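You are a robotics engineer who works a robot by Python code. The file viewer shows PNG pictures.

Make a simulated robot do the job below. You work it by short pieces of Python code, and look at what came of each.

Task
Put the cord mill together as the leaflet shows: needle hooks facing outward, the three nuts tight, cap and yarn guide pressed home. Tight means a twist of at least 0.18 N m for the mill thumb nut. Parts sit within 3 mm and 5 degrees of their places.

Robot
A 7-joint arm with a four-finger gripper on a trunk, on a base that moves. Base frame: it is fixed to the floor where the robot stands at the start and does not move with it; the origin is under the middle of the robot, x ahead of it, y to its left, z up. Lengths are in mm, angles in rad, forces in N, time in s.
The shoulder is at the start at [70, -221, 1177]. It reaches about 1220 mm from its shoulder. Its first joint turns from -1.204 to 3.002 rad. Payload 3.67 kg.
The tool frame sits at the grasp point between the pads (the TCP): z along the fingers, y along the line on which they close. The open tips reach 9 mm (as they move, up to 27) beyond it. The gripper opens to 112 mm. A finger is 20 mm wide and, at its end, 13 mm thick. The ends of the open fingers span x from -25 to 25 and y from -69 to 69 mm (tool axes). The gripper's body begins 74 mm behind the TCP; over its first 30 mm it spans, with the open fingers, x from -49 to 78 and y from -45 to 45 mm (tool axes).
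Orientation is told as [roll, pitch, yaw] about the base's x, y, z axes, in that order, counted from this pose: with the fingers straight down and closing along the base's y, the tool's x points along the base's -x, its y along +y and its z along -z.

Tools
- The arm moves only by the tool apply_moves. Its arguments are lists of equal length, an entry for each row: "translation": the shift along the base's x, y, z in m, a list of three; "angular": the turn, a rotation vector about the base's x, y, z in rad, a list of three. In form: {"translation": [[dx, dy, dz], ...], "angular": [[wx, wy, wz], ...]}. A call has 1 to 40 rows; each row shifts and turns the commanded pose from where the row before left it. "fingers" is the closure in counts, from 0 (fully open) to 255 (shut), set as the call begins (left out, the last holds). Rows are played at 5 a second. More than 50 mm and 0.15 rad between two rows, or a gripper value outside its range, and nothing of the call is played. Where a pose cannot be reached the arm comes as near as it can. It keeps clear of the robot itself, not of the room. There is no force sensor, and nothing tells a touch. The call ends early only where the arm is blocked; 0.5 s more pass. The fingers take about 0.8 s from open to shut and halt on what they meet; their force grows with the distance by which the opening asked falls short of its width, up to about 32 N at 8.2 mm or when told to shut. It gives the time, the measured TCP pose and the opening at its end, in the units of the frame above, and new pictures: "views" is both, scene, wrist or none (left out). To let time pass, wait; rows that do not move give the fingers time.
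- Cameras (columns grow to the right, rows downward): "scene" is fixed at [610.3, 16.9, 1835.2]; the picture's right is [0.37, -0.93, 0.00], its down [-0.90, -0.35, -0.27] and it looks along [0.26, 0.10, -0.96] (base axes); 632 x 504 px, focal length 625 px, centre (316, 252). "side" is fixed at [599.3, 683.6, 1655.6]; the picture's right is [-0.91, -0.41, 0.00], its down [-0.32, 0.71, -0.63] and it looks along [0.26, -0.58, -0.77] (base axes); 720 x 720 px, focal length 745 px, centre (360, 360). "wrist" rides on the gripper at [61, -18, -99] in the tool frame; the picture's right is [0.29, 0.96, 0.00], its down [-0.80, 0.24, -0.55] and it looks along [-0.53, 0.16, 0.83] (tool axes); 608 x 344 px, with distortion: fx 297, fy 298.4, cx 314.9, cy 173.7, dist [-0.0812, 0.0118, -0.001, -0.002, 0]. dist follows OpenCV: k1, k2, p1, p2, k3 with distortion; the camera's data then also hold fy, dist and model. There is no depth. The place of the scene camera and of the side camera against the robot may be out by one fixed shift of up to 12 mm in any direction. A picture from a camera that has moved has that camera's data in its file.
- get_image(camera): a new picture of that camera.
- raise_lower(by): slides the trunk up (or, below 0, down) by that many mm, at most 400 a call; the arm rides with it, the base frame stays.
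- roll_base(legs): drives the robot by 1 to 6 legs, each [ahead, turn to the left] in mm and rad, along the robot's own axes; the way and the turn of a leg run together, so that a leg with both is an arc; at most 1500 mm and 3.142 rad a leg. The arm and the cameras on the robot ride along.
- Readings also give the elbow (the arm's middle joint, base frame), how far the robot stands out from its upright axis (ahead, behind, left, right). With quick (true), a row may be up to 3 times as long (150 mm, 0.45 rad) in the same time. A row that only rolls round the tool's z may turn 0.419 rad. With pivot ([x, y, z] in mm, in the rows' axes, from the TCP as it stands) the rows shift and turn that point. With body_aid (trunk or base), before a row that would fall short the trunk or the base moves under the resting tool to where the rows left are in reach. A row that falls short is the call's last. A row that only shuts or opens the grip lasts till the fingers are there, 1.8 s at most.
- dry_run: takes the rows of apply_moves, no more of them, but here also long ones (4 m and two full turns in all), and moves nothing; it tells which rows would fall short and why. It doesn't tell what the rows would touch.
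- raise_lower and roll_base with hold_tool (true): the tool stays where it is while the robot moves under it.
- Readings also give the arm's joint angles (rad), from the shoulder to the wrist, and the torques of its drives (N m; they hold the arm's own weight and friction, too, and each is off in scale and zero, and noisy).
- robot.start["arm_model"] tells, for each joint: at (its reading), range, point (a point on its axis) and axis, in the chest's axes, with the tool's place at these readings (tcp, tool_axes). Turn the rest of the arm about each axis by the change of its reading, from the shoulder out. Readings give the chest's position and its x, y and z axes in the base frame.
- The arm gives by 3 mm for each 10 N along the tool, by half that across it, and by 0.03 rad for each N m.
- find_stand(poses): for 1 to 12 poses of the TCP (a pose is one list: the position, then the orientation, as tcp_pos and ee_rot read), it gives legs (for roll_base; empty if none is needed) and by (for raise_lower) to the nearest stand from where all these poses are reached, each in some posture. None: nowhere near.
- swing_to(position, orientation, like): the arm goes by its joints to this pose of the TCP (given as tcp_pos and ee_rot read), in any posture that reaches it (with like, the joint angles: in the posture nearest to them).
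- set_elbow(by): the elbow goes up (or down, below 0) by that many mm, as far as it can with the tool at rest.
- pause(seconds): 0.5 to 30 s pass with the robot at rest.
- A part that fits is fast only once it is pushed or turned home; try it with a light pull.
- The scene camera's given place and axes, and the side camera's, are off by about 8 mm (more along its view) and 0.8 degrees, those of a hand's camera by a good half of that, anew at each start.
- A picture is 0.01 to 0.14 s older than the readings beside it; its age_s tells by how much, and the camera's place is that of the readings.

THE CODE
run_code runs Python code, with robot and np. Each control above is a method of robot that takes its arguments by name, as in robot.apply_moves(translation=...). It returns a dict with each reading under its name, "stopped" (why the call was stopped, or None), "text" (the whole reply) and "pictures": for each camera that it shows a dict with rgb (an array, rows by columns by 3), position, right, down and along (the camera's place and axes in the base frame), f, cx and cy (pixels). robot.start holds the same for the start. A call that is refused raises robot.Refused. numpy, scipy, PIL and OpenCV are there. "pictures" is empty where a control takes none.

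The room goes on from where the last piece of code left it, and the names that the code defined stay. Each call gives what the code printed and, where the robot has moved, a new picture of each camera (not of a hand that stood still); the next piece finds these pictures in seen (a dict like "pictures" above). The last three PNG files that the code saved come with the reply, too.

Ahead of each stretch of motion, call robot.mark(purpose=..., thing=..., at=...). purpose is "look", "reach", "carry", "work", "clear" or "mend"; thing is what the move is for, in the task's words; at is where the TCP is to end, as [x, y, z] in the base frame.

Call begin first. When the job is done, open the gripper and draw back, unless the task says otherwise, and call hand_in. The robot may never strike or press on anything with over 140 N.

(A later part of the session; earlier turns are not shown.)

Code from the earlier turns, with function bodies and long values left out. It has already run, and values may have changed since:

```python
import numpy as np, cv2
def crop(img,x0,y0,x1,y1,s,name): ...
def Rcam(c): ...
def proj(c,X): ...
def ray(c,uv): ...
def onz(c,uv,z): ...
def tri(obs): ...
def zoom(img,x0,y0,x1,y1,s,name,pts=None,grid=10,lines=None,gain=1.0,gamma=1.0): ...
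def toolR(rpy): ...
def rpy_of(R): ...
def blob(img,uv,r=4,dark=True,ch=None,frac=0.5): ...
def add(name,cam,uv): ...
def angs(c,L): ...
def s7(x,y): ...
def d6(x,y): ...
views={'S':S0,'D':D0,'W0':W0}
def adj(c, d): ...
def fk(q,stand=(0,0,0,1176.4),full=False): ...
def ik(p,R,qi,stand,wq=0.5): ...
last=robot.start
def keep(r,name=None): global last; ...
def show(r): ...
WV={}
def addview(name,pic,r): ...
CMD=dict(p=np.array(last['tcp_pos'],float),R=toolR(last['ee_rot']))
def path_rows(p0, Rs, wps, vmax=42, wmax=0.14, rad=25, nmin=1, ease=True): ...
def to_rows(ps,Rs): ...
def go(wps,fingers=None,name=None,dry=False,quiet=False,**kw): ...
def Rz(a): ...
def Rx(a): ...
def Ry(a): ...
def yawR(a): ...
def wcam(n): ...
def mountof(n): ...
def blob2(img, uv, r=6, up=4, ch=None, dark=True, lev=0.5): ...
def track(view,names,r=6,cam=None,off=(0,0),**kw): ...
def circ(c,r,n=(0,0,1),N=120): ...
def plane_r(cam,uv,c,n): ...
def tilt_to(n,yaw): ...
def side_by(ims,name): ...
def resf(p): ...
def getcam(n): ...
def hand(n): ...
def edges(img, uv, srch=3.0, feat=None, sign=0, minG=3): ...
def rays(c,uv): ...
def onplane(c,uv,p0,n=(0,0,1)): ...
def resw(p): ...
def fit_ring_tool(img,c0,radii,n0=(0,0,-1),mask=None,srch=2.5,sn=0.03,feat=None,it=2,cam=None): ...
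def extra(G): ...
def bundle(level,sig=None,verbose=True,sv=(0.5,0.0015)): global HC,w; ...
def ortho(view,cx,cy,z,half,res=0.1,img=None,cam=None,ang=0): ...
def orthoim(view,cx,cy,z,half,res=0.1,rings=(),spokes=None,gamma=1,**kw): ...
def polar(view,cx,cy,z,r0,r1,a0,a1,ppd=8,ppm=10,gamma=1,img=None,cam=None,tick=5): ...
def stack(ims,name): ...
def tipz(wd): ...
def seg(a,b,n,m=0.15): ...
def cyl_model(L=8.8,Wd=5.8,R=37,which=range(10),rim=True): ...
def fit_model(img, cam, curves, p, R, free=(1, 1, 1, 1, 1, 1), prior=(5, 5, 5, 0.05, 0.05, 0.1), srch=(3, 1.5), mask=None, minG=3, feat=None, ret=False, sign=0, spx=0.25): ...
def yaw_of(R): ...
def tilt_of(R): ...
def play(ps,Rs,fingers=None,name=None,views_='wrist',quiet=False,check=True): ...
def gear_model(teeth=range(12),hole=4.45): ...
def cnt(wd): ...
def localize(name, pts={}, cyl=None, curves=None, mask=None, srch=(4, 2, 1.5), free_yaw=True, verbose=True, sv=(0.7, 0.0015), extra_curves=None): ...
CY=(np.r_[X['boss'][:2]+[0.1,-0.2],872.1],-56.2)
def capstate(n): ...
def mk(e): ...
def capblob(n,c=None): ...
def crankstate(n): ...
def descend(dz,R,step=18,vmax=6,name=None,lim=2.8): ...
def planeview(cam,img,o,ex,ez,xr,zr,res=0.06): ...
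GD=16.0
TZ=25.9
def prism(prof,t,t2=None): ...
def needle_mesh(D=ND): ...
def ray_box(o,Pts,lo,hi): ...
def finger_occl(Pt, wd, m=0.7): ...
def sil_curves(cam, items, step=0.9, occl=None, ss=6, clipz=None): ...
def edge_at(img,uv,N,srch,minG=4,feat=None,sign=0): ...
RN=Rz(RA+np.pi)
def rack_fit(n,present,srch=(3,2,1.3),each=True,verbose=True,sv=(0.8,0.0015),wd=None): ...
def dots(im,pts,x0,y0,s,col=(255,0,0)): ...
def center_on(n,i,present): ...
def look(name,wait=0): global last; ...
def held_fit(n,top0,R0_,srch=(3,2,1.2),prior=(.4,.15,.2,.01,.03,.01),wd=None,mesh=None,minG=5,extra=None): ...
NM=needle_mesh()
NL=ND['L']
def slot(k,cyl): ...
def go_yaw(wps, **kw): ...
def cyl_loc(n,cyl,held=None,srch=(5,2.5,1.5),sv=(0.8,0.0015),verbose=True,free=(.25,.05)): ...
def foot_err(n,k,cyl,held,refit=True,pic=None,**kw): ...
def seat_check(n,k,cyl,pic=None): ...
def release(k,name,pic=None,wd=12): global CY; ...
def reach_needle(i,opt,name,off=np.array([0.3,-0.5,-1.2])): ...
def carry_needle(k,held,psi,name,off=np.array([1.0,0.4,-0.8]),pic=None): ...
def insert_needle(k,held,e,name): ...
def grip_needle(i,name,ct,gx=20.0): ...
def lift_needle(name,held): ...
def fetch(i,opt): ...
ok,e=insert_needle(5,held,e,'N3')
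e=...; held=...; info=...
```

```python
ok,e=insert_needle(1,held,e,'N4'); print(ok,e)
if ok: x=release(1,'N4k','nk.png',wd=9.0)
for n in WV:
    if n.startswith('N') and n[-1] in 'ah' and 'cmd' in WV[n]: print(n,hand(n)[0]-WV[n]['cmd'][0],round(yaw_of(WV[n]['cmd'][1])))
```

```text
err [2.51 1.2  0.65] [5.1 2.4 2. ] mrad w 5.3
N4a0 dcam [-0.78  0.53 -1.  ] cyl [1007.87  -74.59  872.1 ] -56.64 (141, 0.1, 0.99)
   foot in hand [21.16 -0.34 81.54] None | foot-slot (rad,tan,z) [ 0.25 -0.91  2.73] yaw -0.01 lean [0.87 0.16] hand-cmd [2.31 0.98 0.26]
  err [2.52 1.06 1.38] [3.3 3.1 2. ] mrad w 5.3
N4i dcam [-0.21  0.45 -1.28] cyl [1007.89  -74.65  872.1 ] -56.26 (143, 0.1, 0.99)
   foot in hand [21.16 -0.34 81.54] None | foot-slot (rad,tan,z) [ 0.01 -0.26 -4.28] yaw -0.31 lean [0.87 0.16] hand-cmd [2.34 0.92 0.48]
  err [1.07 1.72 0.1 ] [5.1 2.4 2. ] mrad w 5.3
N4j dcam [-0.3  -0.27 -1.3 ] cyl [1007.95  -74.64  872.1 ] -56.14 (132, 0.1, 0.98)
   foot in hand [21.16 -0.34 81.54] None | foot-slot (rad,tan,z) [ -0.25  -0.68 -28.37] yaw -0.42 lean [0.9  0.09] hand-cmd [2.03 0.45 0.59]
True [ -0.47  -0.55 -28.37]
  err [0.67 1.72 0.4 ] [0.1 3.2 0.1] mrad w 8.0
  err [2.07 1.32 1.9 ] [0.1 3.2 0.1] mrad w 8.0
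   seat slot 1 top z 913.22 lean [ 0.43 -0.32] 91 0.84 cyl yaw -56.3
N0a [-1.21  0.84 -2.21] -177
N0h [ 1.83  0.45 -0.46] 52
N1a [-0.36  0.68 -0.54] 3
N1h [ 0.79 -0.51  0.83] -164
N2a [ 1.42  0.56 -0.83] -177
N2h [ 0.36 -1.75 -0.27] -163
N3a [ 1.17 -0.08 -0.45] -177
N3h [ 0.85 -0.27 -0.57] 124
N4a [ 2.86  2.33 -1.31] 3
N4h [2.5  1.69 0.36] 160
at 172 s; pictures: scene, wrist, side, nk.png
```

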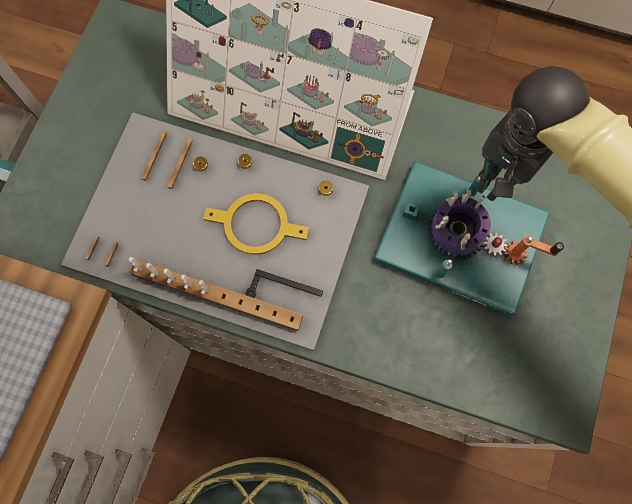

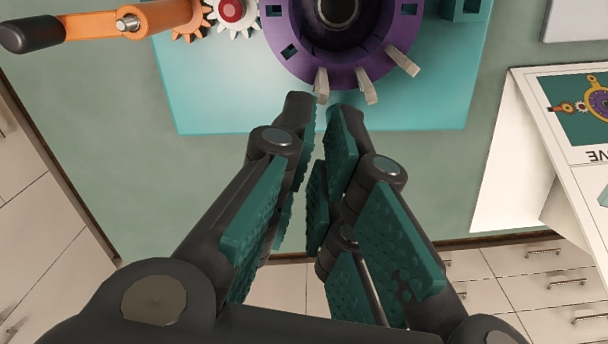

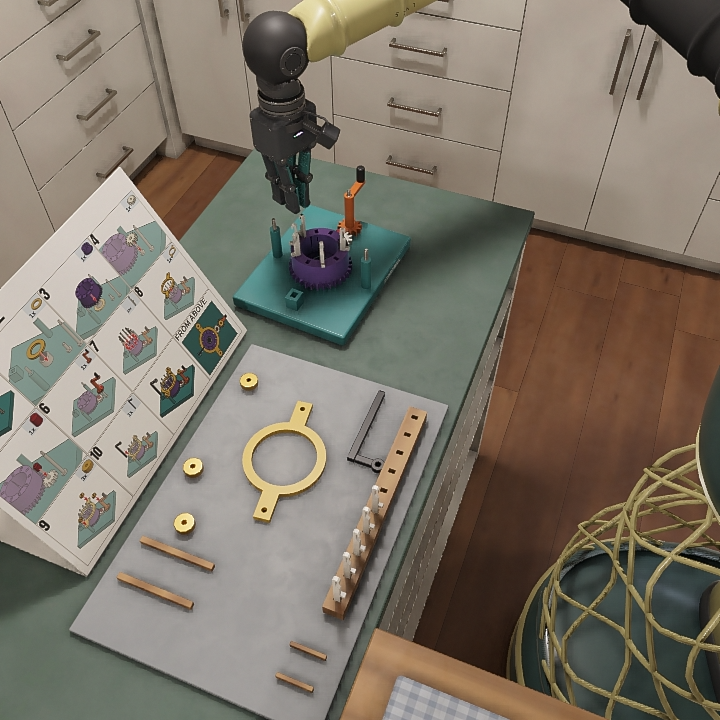

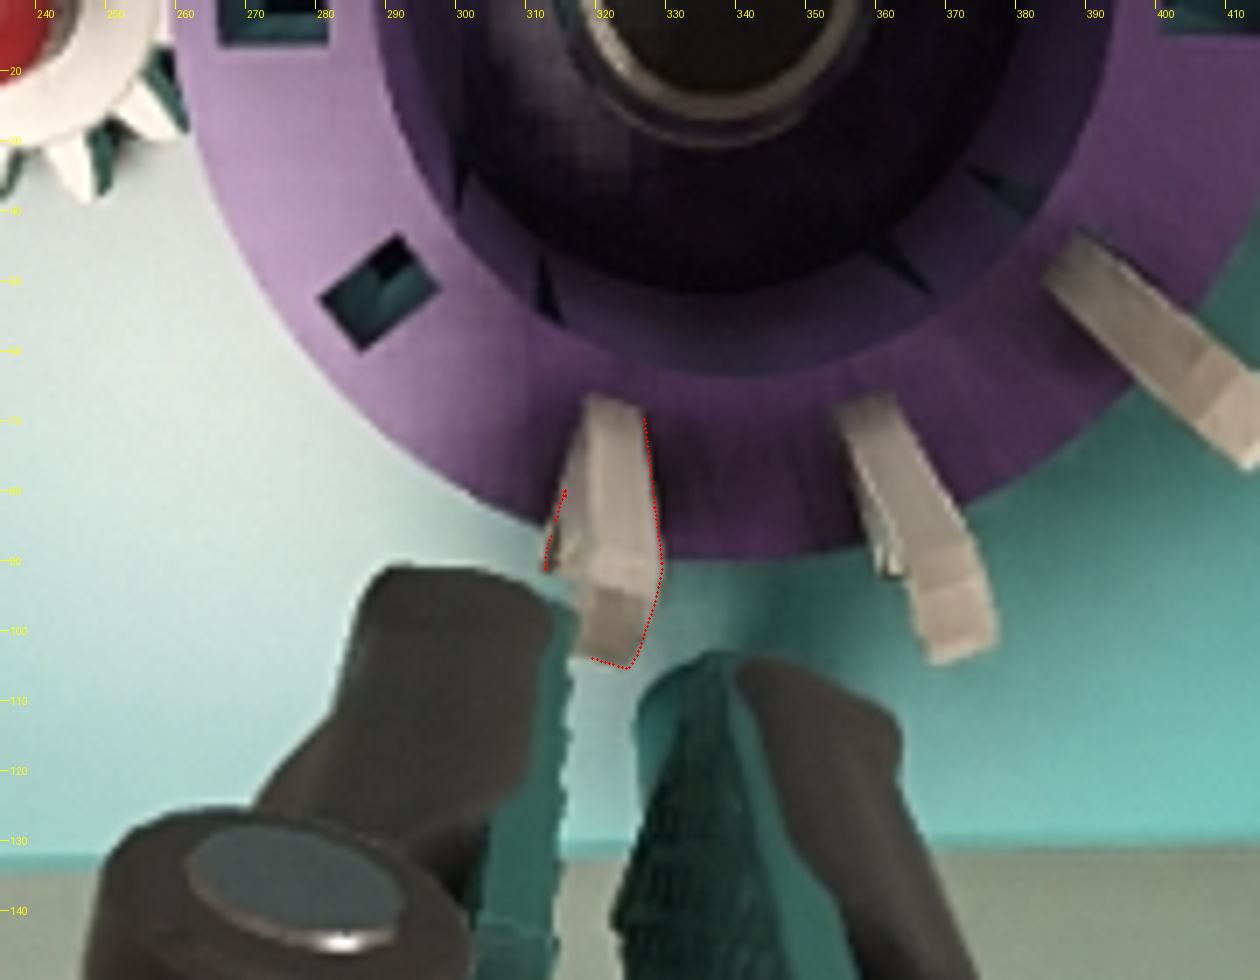

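```python
def fetch(i,opt,off=np.array([2.2,1.0,-0.9])):
    ct,uvs=reach_needle(i,opt,'N%da'%i,off=off)
    im=dots(zoom(views['N%da'%i]['rgb'],235,10,415,150,4,None,grid=10),uvs,235,10,4); im.save('arr.png')
    if abs(ct[1])>4 or abs(ct[0]-20)>5 or abs(ct[2]-10)>4: raise RuntimeError('off: %s'%ct)
    held=grip_needle(i,'N%d'%i,ct); return lift_needle('N%dl'%i,held)
def lift_needle(name,held):
    robot.mark(purpose='carry',thing='needle',at=(CMD['p']+[0,0,24]).tolist())
    go([(CMD['p']+[0,0,24],CMD['R'])],vmax=10,name=name,quiet=True)
    p_,R_,info,uvs=held_fit(name,*held); print('   held',p_,'foot',p_+R_@[0,0,-NL],info)
    dots(zoom(views[name]['rgb'],235,10,415,150,4,None,grid=10),uvs,235,10,4).save('held.png')
    return (p_,R_),info
held,info=fetch(5,1)
if info[2]>0.8: e,o,held,info=carry_needle(0,held,np.radians(-56.3),'N5h',off=np.array([1.4,0.5,-0.2]),pic='nh.png')
```

```text
err [ 3.98  0.69 -1.2 ] [-1.1  2.9  2. ] mrad w 15.8
N5a dcam [-0.95  0.62  0.39] [0.59 1.4  0.77] n 810 bias -0.17 inl 0.87 leans {5: [-0.1, 0.1], 6: [0.1, 0.2], 7: [-0.1, 0.1], 8: [-0.0, 0.0], 9: [-0.1, 0.1]}
   needle in tool [17.14 -0.59  9.11] hand-cmd [ 4.06  0.56 -1.59]
  err [ 2.76  1.03 -0.3 ] [-0.1  3.   4. ] mrad w 15.8
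N5c0 dcam [-0.29  0.32  0.66] [0.96 0.55 1.21] n 834 bias -0.11 inl 0.87 leans {5: [-0.2, 0.1], 6: [0.0, 0.2], 7: [-0.1, 0.1], 8: [-0.1, 0.0], 9: [-0.1, 0.1]}
   needle in tool [21.13  1.11  9.26] hand-cmd [ 2.77  1.51 -1.48]
  err [1.68 0.58 1.4 ] [-0.1  3.   4. ] mrad w 15.8
N5c1 dcam [-0.26  0.59  1.16] [0.49 1.31 0.97] n 837 bias -0.13 inl 0.87 leans {5: [-0.1, 0.1], 6: [0.1, 0.3], 7: [-0.1, 0.2], 8: [-0.0, 0.2], 9: [0.1, 0.1]}
   needle in tool [20.41 -0.07 10.15] hand-cmd [ 2.42  1.51 -0.53]
  err [2.08 0.38 1.2 ] [-0.2  5.   4. ] mrad w 5.2
N5g dcam [-0.4   0.32  1.51] [0.56 1.48 0.97] n 793 bias -0.11 inl 0.92 leans {5: [0.1, -0.2], 6: [-0.3, 0.4], 7: [-0.1, 0.3], 8: [0.0, 0.1], 9: [0.1, 0.0]}
   needle in tool [20.27  0.04  9.52] hand-cmd [ 2.75  1.36 -1.15]
  err [2.18 1.28 1.5 ] [-0.2  5.   4. ] mrad w 5.2
   held [20.54  0.16  9.51] foot [20.55 -0.36 81.01] (172, -0.1, 0.98)
  err [ 0.78  1.65 -0.81] [ 5.3 -2.5 -0.2] mrad w 5.2
N5h dcam [ 0.12  1.31 -1.27] cyl [1007.82  -74.65  872.1 ] -56.25 (121, 0.11, 0.96)
   foot in hand [20.65 -0.06 81.01] (173, 0.0, 0.97) | foot-slot (rad,tan,z) [-0.13  0.68  1.66] yaw -0.17 lean [ 0.04 -0.11] hand-cmd [ 1.44  0.62 -1.13]
at 183 s; pictures: scene, wrist, side, arr.png, held.png, nh.png
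```

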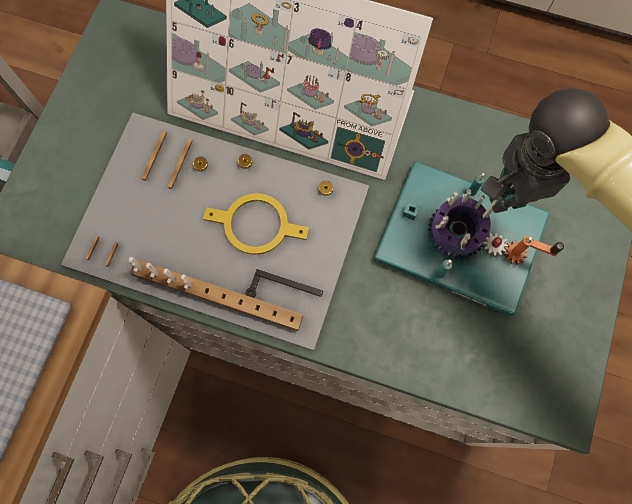

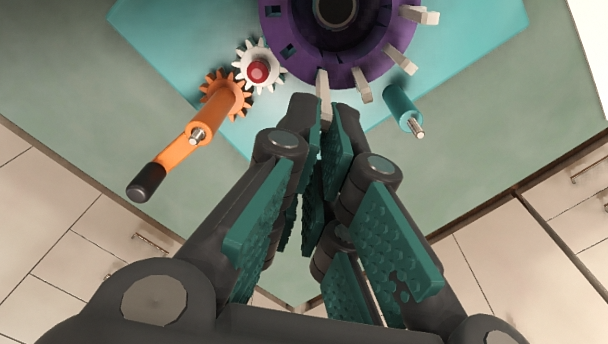

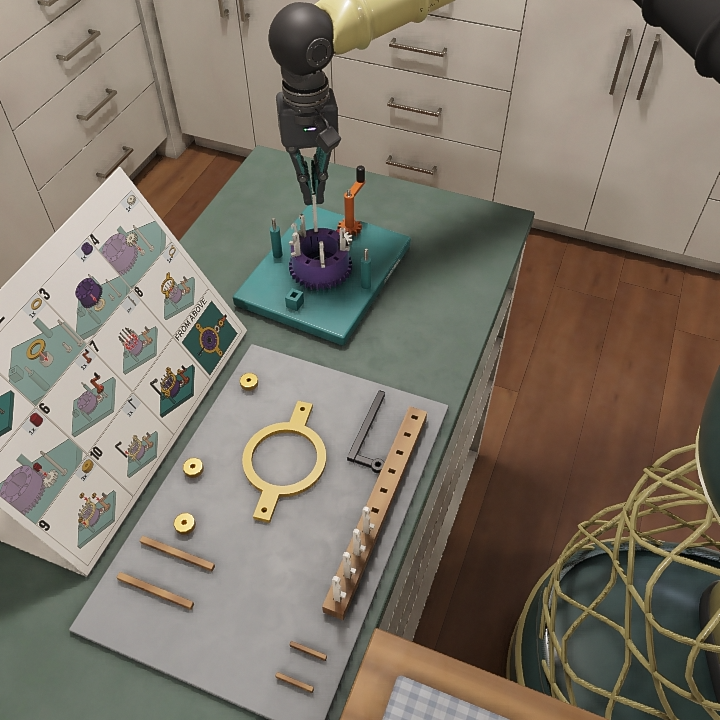

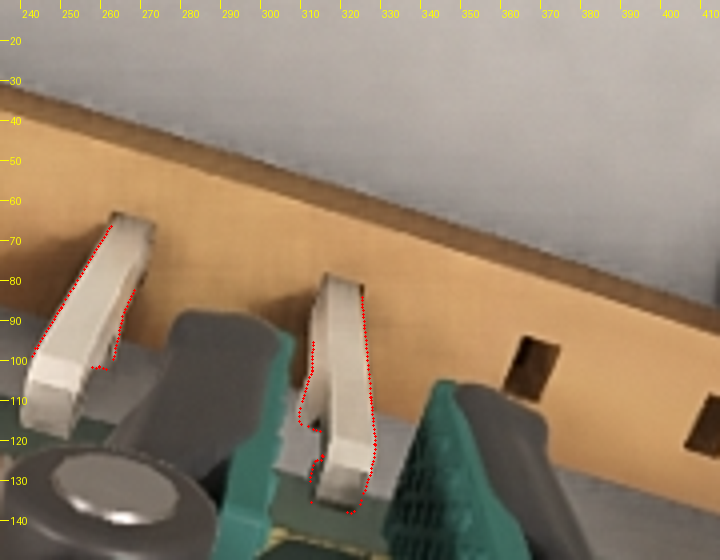

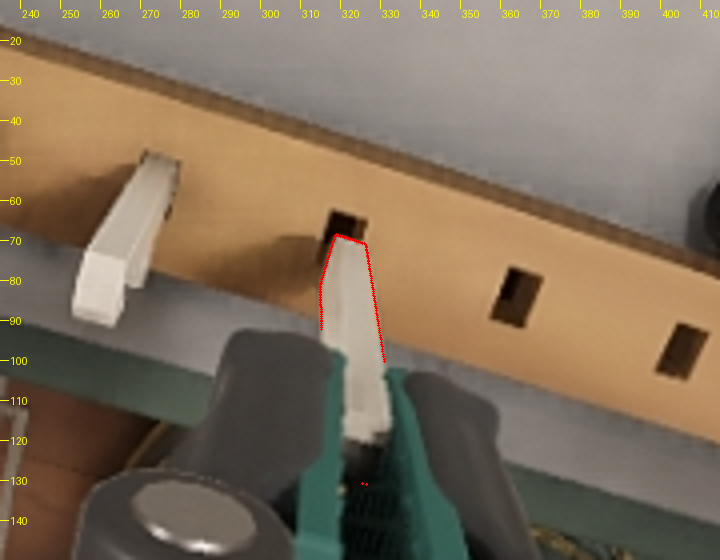

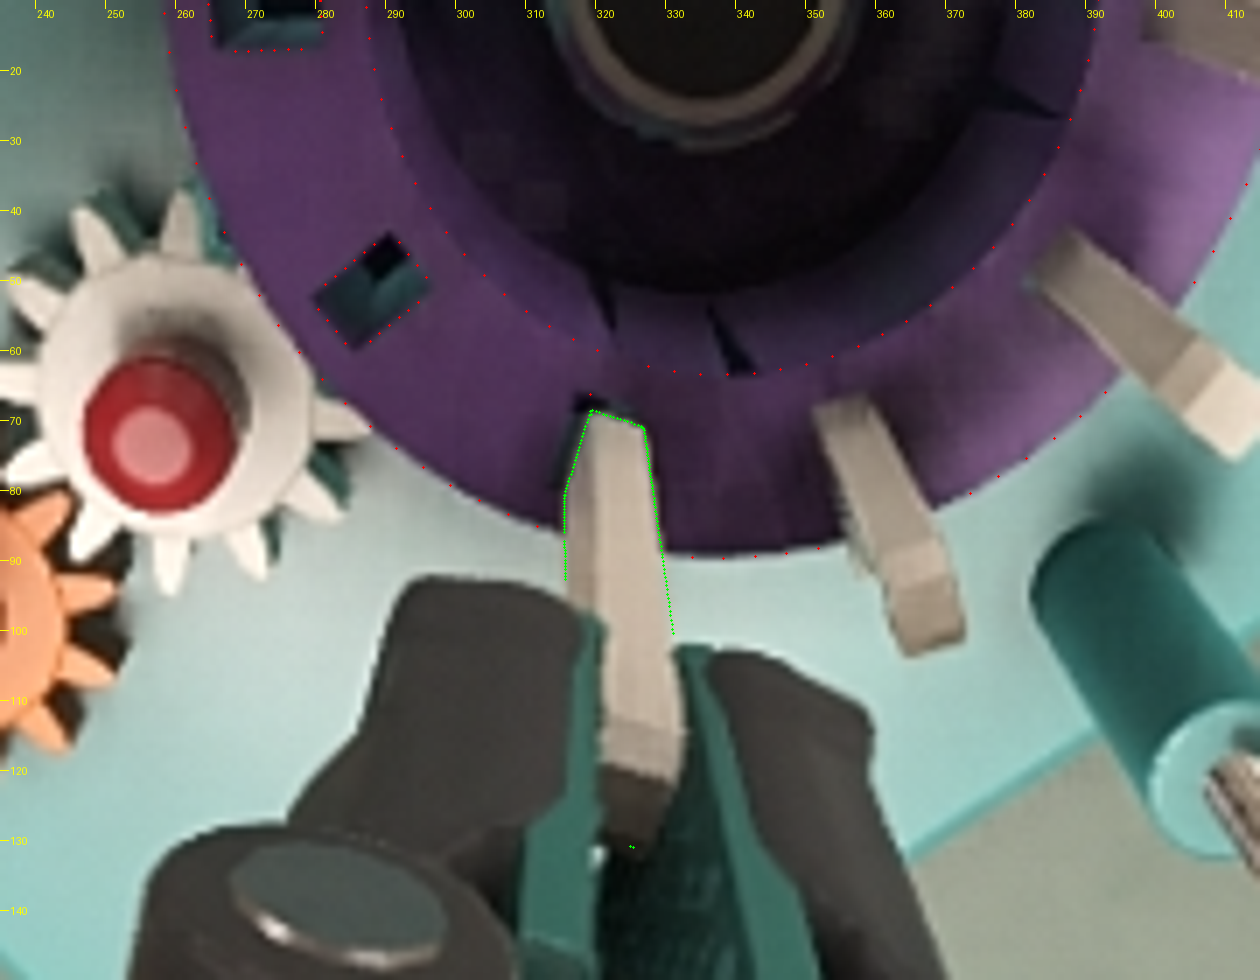

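```python
ok,e=insert_needle(0,held,e,'N5'); print(ok,e)
assert ok
x=release(0,'N5k','nk.png',wd=9.0)
assert abs(x[2])<3
def grip_needle(i,name,ct,gx=20.0):
    R=CMD['R']
    def corr(ct): return R@np.array([ct[0]-gx if abs(ct[0]-gx)>1.0 else 0,ct[1] if abs(ct[1])>0.3 else 0,0 if abs(ct[2]-(TZ-GD))<1.5 else ct[2]-(TZ-GD)])
    for it in range(2):
        if abs(ct[1])<1.4 and -1.6<ct[0]-gx<1.8 and abs(ct[2]-(TZ-GD))<2: break
        go([(CMD['p']+corr(ct)*0.85,R)],name=name+'c%d'%it,quiet=True)
        ct,_=center_on(name+'c%d'%it,i,list(range(i,10)))
    go([(CMD['p']+R@[0,ct[1] if abs(ct[1])>0.35 else 0,0],R)],fingers=255,name=name+'g',quiet=True)
    assert 4<last['grip_width']<6.2,last['grip_width']
    ct2,_=center_on(name+'g',i,list(range(i,10)))
    return np.array([ct2[0],0.1,ct2[2]]),R.T@RN
held,info=fetch(6,1,off=np.array([3.2,1.2,-1.0]))
if info[2]>0.8: e,o,held,info=carry_needle(9,held,np.radians(-92.3),'N6h',off=np.array([1.4,0.5,-0.8]),pic='nh.png')
```

```text
err [ 1.77  0.14 -0.25] [ 4.2 -0.8 -0.2] mrad w 5.2
N5i dcam [-0.06  0.17 -0.4 ] cyl [1007.87  -74.67  872.1 ] -55.98 (120, 0.1, 0.96)
   foot in hand [20.65 -0.06 81.01] None | foot-slot (rad,tan,z) [-0.08 -0.   -3.65] yaw -0.36 lean [ 0.23 -0.19] hand-cmd [ 1.87  0.68 -0.33]
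  err [ 1.64  0.78 -0.19] [ 5.5  2.5 -0.2] mrad w 5.2
N5j dcam [-0.16 -0.78 -0.68] cyl [1007.94  -74.72  872.1 ] -55.57 (112, 0.11, 0.92)
   foot in hand [20.65 -0.06 81.01] None | foot-slot (rad,tan,z) [ -0.25   0.22 -28.19] yaw -0.64 lean [ 0.26 -0.3 ] hand-cmd [ 2.3   0.95 -0.06]
True [  0.04   0.33 -28.19]
  err [ 1.64  0.48 -0.09] [-2.2 -0.3 -1.2] mrad w 7.9
  err [1.14 0.68 1.51] [-0.5 -2.8 -1.2] mrad w 7.9
   seat slot 0 top z 915.34 lean [-0.06  0.81] 94 0.76 cyl yaw -55.56
  err [0.98 2.39 1.6 ] [-2.2  4.9  4. ] mrad w 16.4
N6a dcam [-0.16  0.06  0.11] [0.65 0.23 0.57] n 554 bias -0.11 inl 0.86 leans {6: [-0.1, 0.0], 7: [-0.0, 0.1], 8: [-0.2, 0.0], 9: [-0.1, -0.1]}
   needle in tool [20.11  1.23 11.1 ] hand-cmd [1.96 2.3  0.3 ]
  err [2.52 0.92 2.1 ] [-2.2  4.9  4. ] mrad w 5.3
N6g dcam [-1.02 -0.62  0.78] [0.34 1.05 0.19] n 500 bias -0.18 inl 0.96 leans {6: [0.0, 0.0], 7: [-0.2, 0.2], 8: [-0.1, -0.0], 9: [-0.1, -0.1]}
   needle in tool [19.49  0.33 10.75] hand-cmd [2.77 2.65 0.01]
  err [1.82 1.12 0.1 ] [-2.2  4.9  4. ] mrad w 5.3
   held [19.6   0.31 10.68] foot [20.57 -0.37 82.17] (177, -0.1, 0.99)
  err [ 1.04 -0.08 -0.67] [-1.1 -5.   2. ] mrad w 5.3
N6h dcam [-0.41 -0.27 -0.16] cyl [1007.9   -74.68  872.1 ] -55.41 (103, 0.11, 0.96)
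   foot in hand [20.61 -0.1  82.16] (170, 0.01, 0.95) | foot-slot (rad,tan,z) [0.99 1.51 3.  ] yaw 0.19 lean [-0.01 -0.82] hand-cmd [ 2.41 -0.47 -0.38]
at 197 s; pictures: scene, wrist, side, arr.png, held.png, nh.png
```

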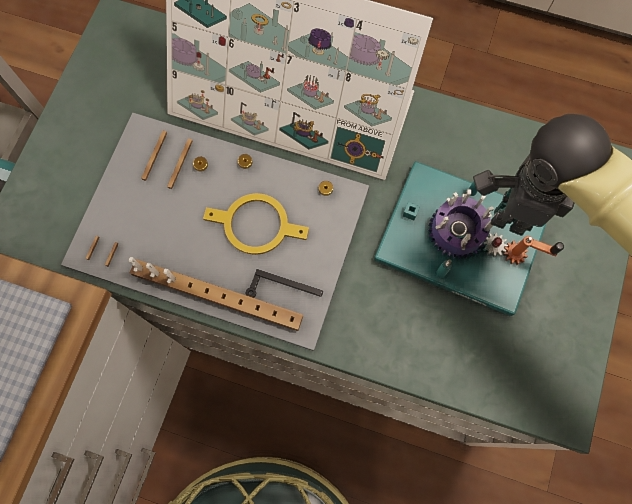

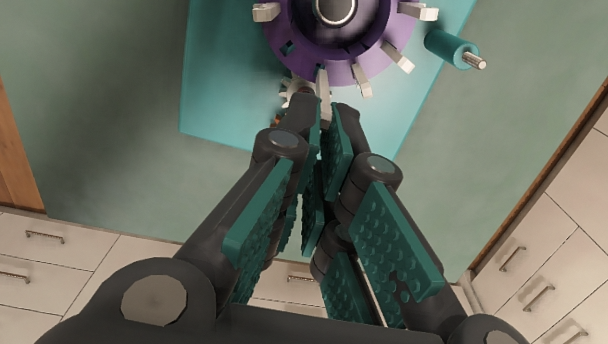

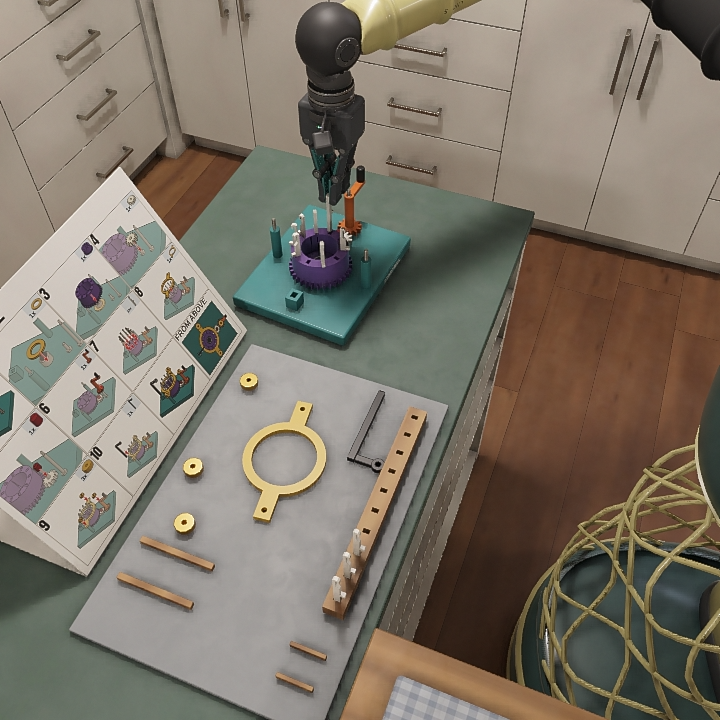

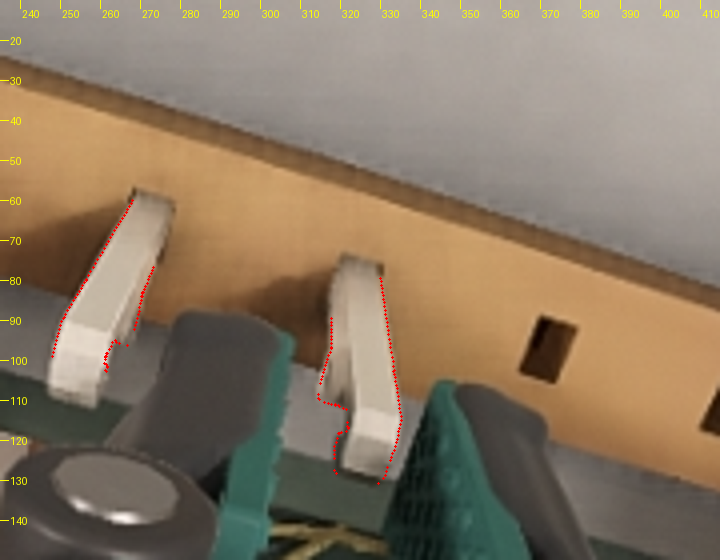

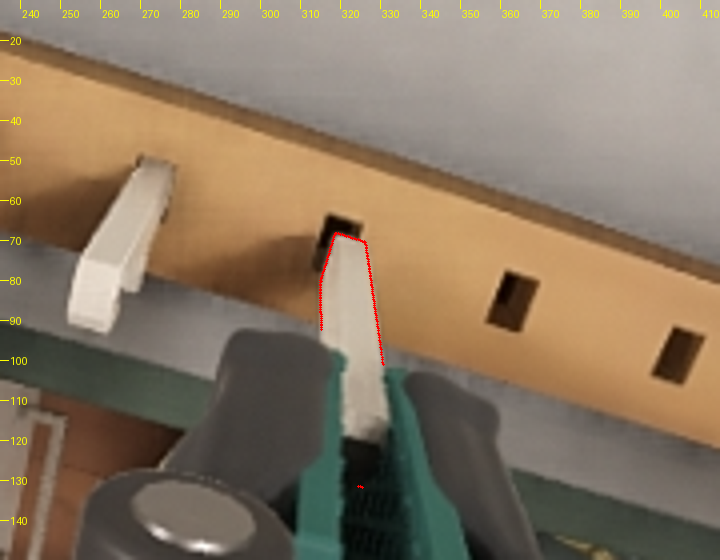

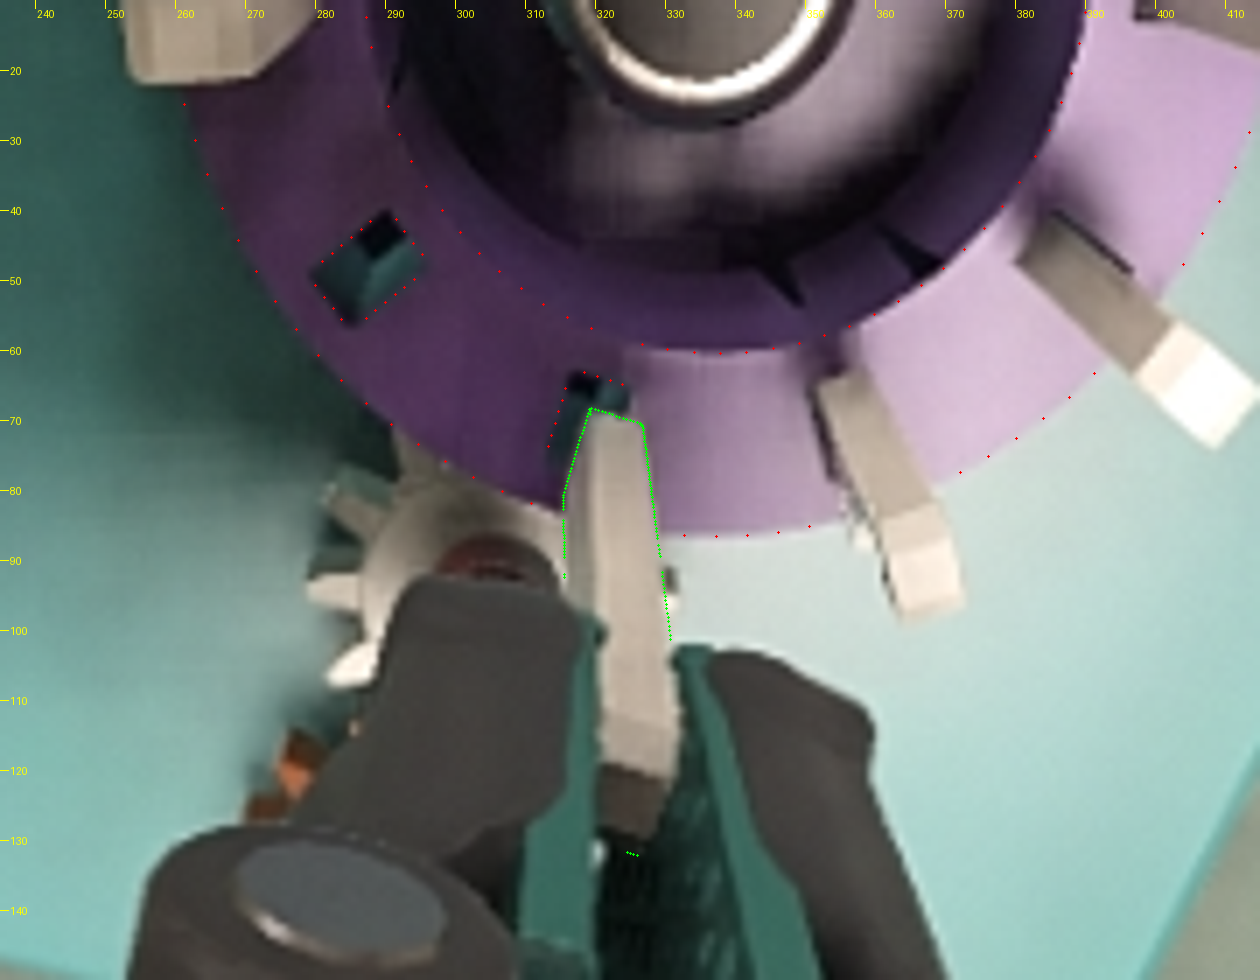

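```python
ok,e=insert_needle(9,held,e,'N6'); print(ok,e)
assert ok
x=release(9,'N6k','nk.png',wd=9.0)
assert abs(x[2])<3
held,info=fetch(7,1,off=np.array([3.2,1.6,-0.6]))
if info[2]>0.8: e,o,held,info=carry_needle(8,held,np.radians(-128),'N7h',off=np.array([1.8,0.3,-0.5]),pic='nh.png')
```

```text
err [0.93 0.4  0.13] [-1.1 -5.   2. ] mrad w 5.3
N6a0 dcam [-0.87 -0.19 -0.65] cyl [1007.95  -74.69  872.1 ] -55.47 (93, 0.1, 0.96)
   foot in hand [20.61 -0.1  82.16] None | foot-slot (rad,tan,z) [-1.16 -0.21  2.6 ] yaw 0.19 lean [-0.04 -0.77] hand-cmd [2.18 0.77 0.24]
  err [1.35 1.26 0.23] [-1. -3.  2.] mrad w 5.3
N6i dcam [ 0.71  0.04 -0.43] cyl [1007.8  -74.7  872.1] -55.74 (92, 0.09, 0.99)
   foot in hand [20.61 -0.1  82.16] None | foot-slot (rad,tan,z) [-0.22 -0.03 -4.68] yaw 0.36 lean [-0.03 -0.81] hand-cmd [1.8  0.91 0.04]
  err [1.34 0.19 0.65] [-1. -3.  2.] mrad w 5.3
N6j dcam [-0.86 -0.82 -0.99] cyl [1007.97  -74.76  872.1 ] -56.03 (85, 0.11, 0.91)
   foot in hand [20.61 -0.1  82.16] None | foot-slot (rad,tan,z) [ -0.22   0.09 -28.41] yaw 0.7 lean [ 0.01 -0.81] hand-cmd [1.98 1.   0.14]
True [  0.1    0.22 -28.41]
  err [1.44 0.59 0.15] [-1. -3.  2.] mrad w 7.9
  err [1.04 1.29 1.15] [ 1. -3.  2.] mrad w 7.9
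   seat slot 9 top z 914.23 lean [-1.12 -0.07] 94 0.88 cyl yaw -54.8
  err [ 1.48  0.89 -0.7 ] [-4.9 -1.2  1. ] mrad w 16.2
N7a dcam [0.15 0.41 0.56] [ 0.55 -0.06  0.15] n 368 bias -0.12 inl 0.86 leans {7: [-0.0, -0.1], 8: [-0.0, 0.1], 9: [-0.0, -0.0]}
   needle in tool [20.66 -0.54  8.7 ] hand-cmd [ 1.52  0.96 -1.79]
  err [ 1.6   0.84 -2.2 ] [-3.9 -1.2  1. ] mrad w 5.3
N7g dcam [-0.9  -0.09  1.67] [0.61 0.89 0.4 ] n 310 bias -0.18 inl 0.93 leans {7: [-0.1, -0.1], 8: [-0.2, 0.2], 9: [-0.0, 0.1]}
   needle in tool [20.58  0.31  8.11] hand-cmd [ 1.55  1.25 -2.36]
  err [ 2.8   0.14 -0.4 ] [-4.9 -1.2  1. ] mrad w 5.3
   held [20.65  0.28  8.06] foot [20.89 -0.32 79.56] (175, -0.09, 0.99)
  err [0.19 1.57 0.24] [-0.8  0.6  3.4] mrad w 5.3
N7h dcam [-0.36  0.67  0.07] cyl [1007.91  -74.62  872.1 ] -54.79 (93, 0.1, 0.98)
   foot in hand [20.84 -0.21 79.56] (165, 0.02, 0.95) | foot-slot (rad,tan,z) [-0.33 -1.    3.15] yaw 0.36 lean [ 0.31 -0.29] hand-cmd [1.37 1.35 0.09]
at 212 s; pictures: scene, wrist, side, arr.png, held.png, nh.png
```

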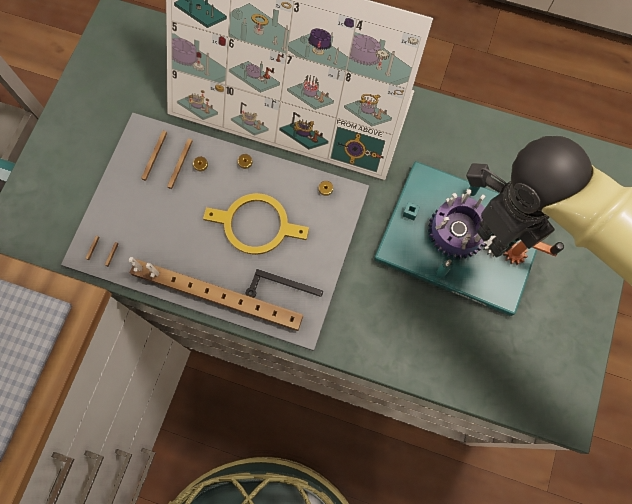

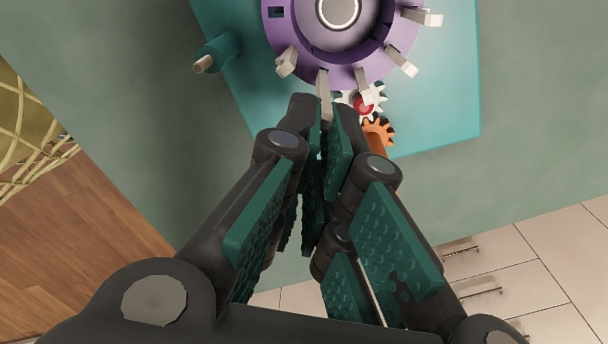

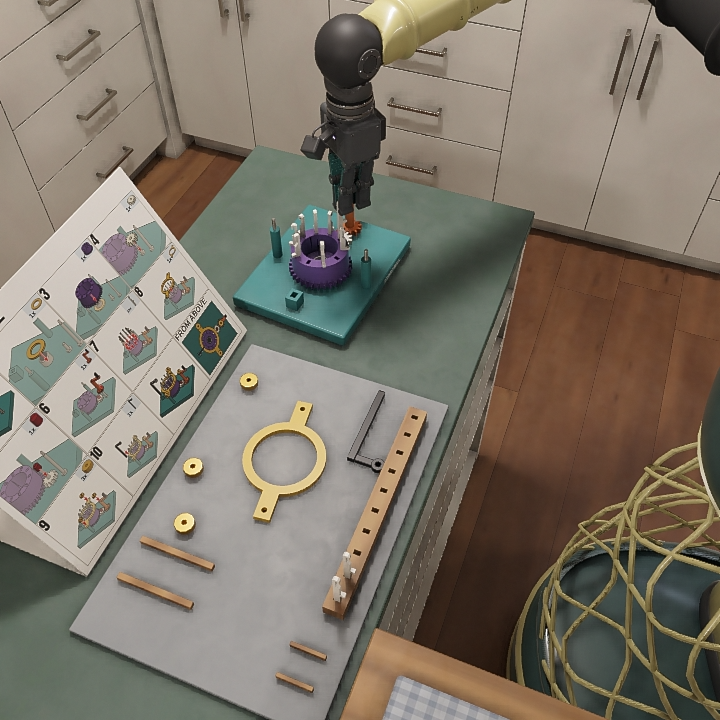

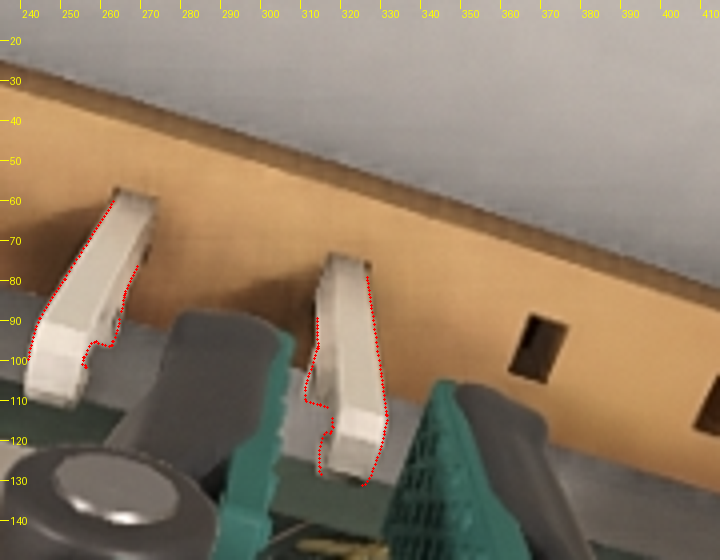

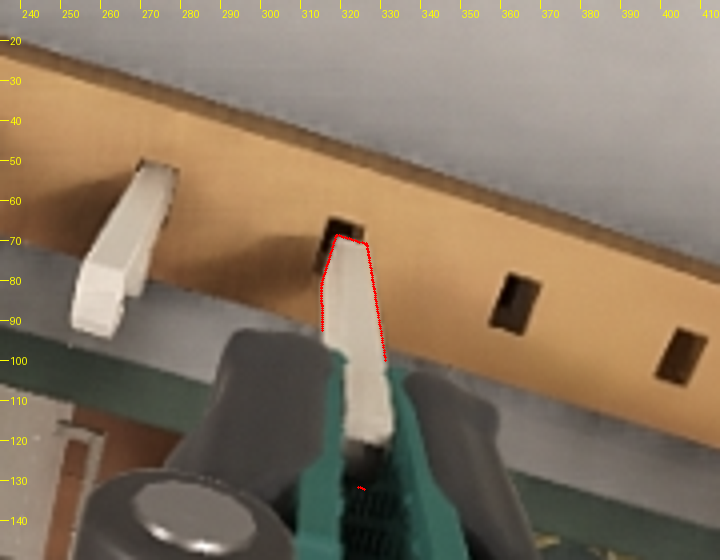

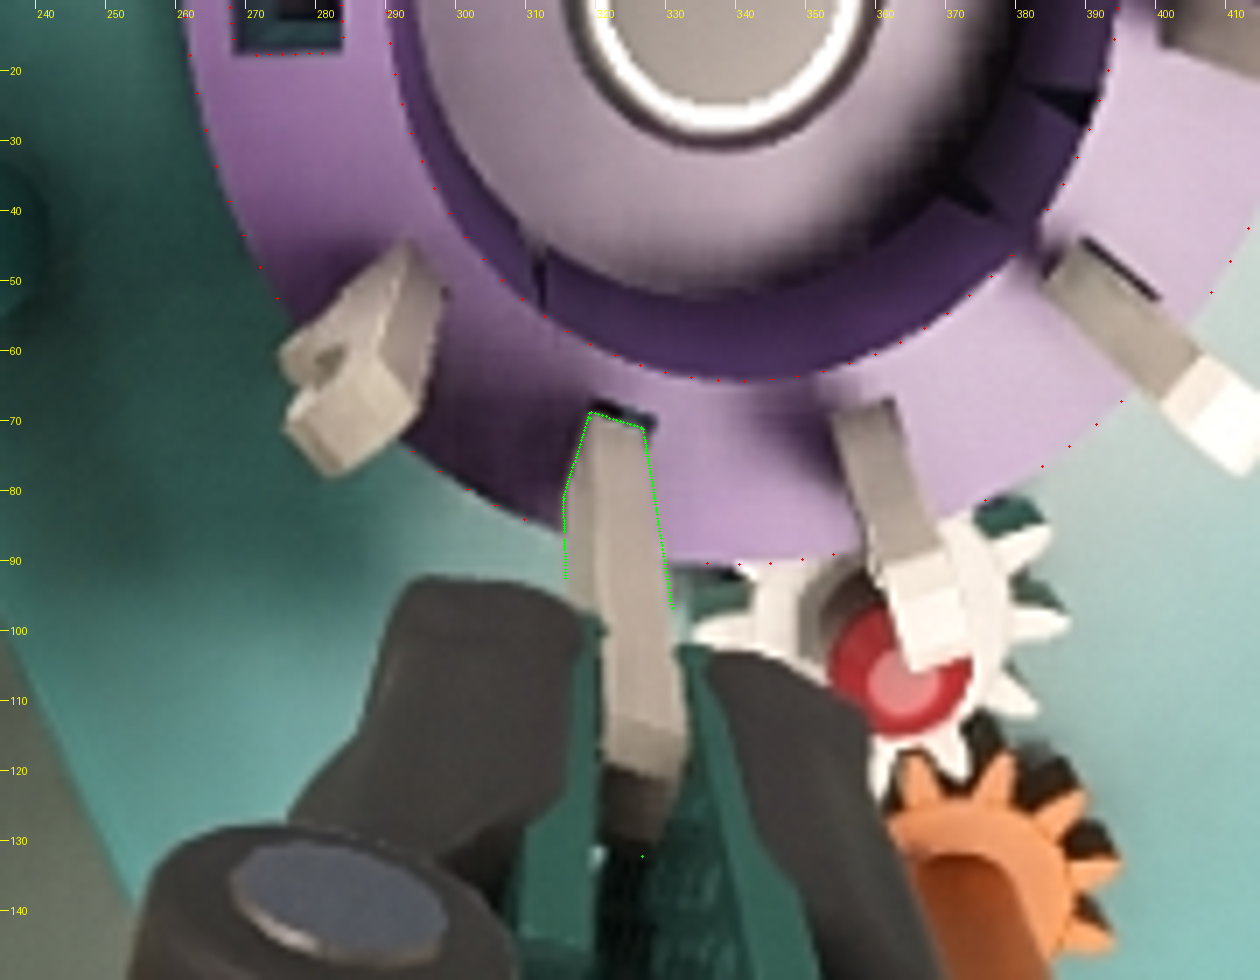

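```python
from PIL import Image, ImageDraw
def toolplane(n,x=25,ys=(-30,30),zs=(-15,32),s=20,gain=2.0):
    Y,Z=np.meshgrid(np.arange(ys[0],ys[1],1/s),np.arange(zs[0],zs[1],1/s))
    uv=proj(HC,np.c_[np.full(Y.size,x),Y.ravel(),Z.ravel()]).reshape(*Y.shape,2).astype(np.float32)
    im=cv2.remap(views[n]['rgb'],uv[...,0],uv[...,1],cv2.INTER_CUBIC); im=(255*(im/255.)**(1/gain)).astype(np.uint8)
    I=Image.fromarray(im); d=ImageDraw.Draw(I)
    for y in range(ys[0],ys[1],5): d.line([((y-ys[0])*s,0),((y-ys[0])*s,I.size[1])],fill=(255,255,0),width=1); d.text(((y-ys[0])*s+2,0),str(y),fill=(255,0,0))
    for z in range(zs[0],zs[1],5): d.line([(0,(z-zs[0])*s),(I.size[0],(z-zs[0])*s)],fill=(255,255,0),width=1); d.text((0,(z-zs[0])*s+2),str(z),fill=(255,0,0))
    return I
toolplane('N7l').save('fp.png')
```

```text
at 212 s; pictures: fp.png
```

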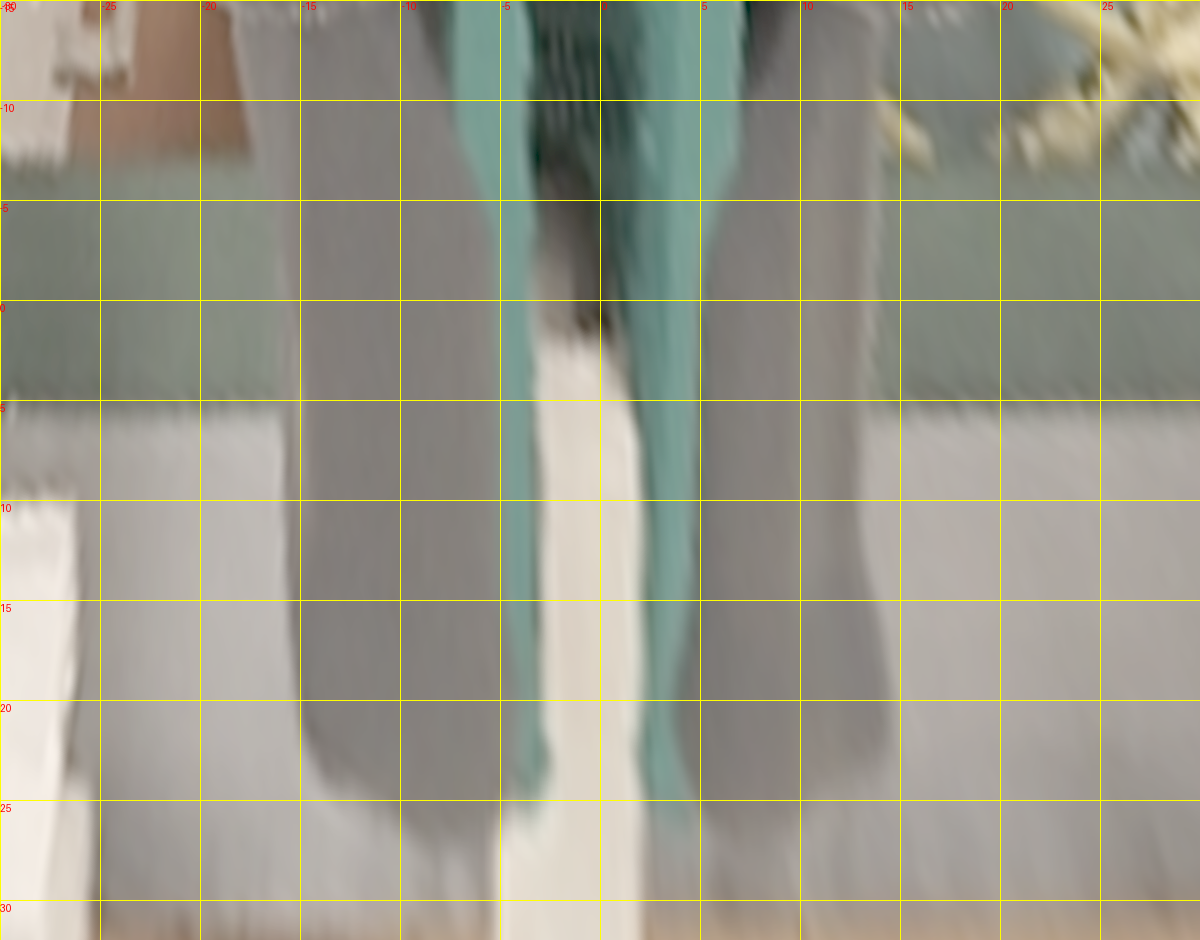

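```python
ok,e=insert_needle(8,held,e,'N7'); print(ok,e)
assert ok
x=release(8,'N7k','nk.png',wd=9.0)
for k in (7,9,0): seat_check('N7k',k,CY)
```

```text
err [ 0.09  1.13 -2.2 ] [-0.8  0.6  3.4] mrad w 5.3
N7i dcam [-0.2  -0.29 -0.19] cyl [1007.86  -74.7   872.1 ] -54.2 (95, 0.11, 0.99)
   foot in hand [20.84 -0.21 79.56] None | foot-slot (rad,tan,z) [ 0.04  0.08 -5.85] yaw -0.29 lean [ 0.35 -0.29] hand-cmd [ 1.71  0.98 -1.26]
  err [2.42 0.48 0.14] [-0.8  0.6  3.4] mrad w 5.3
N7j dcam [-0.77  0.74 -1.07] cyl [1007.93  -74.69  872.1 ] -52.77 (100, 0.09, 0.98)
   foot in hand [20.84 -0.21 79.56] None | foot-slot (rad,tan,z) [ -0.52  -0.33 -27.15] yaw -1.82 lean [ 0.37 -0.3 ] hand-cmd [2.53 1.11 0.09]
True [  0.03   0.62 -27.15]
  err [ 0.92  1.18 -0.26] [0.4 2.2 3.4] mrad w 8.0
  err [ 0.22 -1.02  1.34] [2.  1.  3.4] mrad w 8.0
   seat slot 8 top z 913.07 lean [ 0.18 -0.38] 101 0.65 cyl yaw -52.87
   seat slot 7 top z 913.82 lean [ 0.17 -0.57] 117 0.79 cyl yaw -52.73
   seat slot 9 top z 912.85 lean [-0.51 -0.68] 160 0.74 cyl yaw -52.73
   seat slot 0 top z 916.29 lean [-1.    0.39] 345 0.67 cyl yaw -52.73
at 216 s; pictures: scene, wrist, side, nk.png
```

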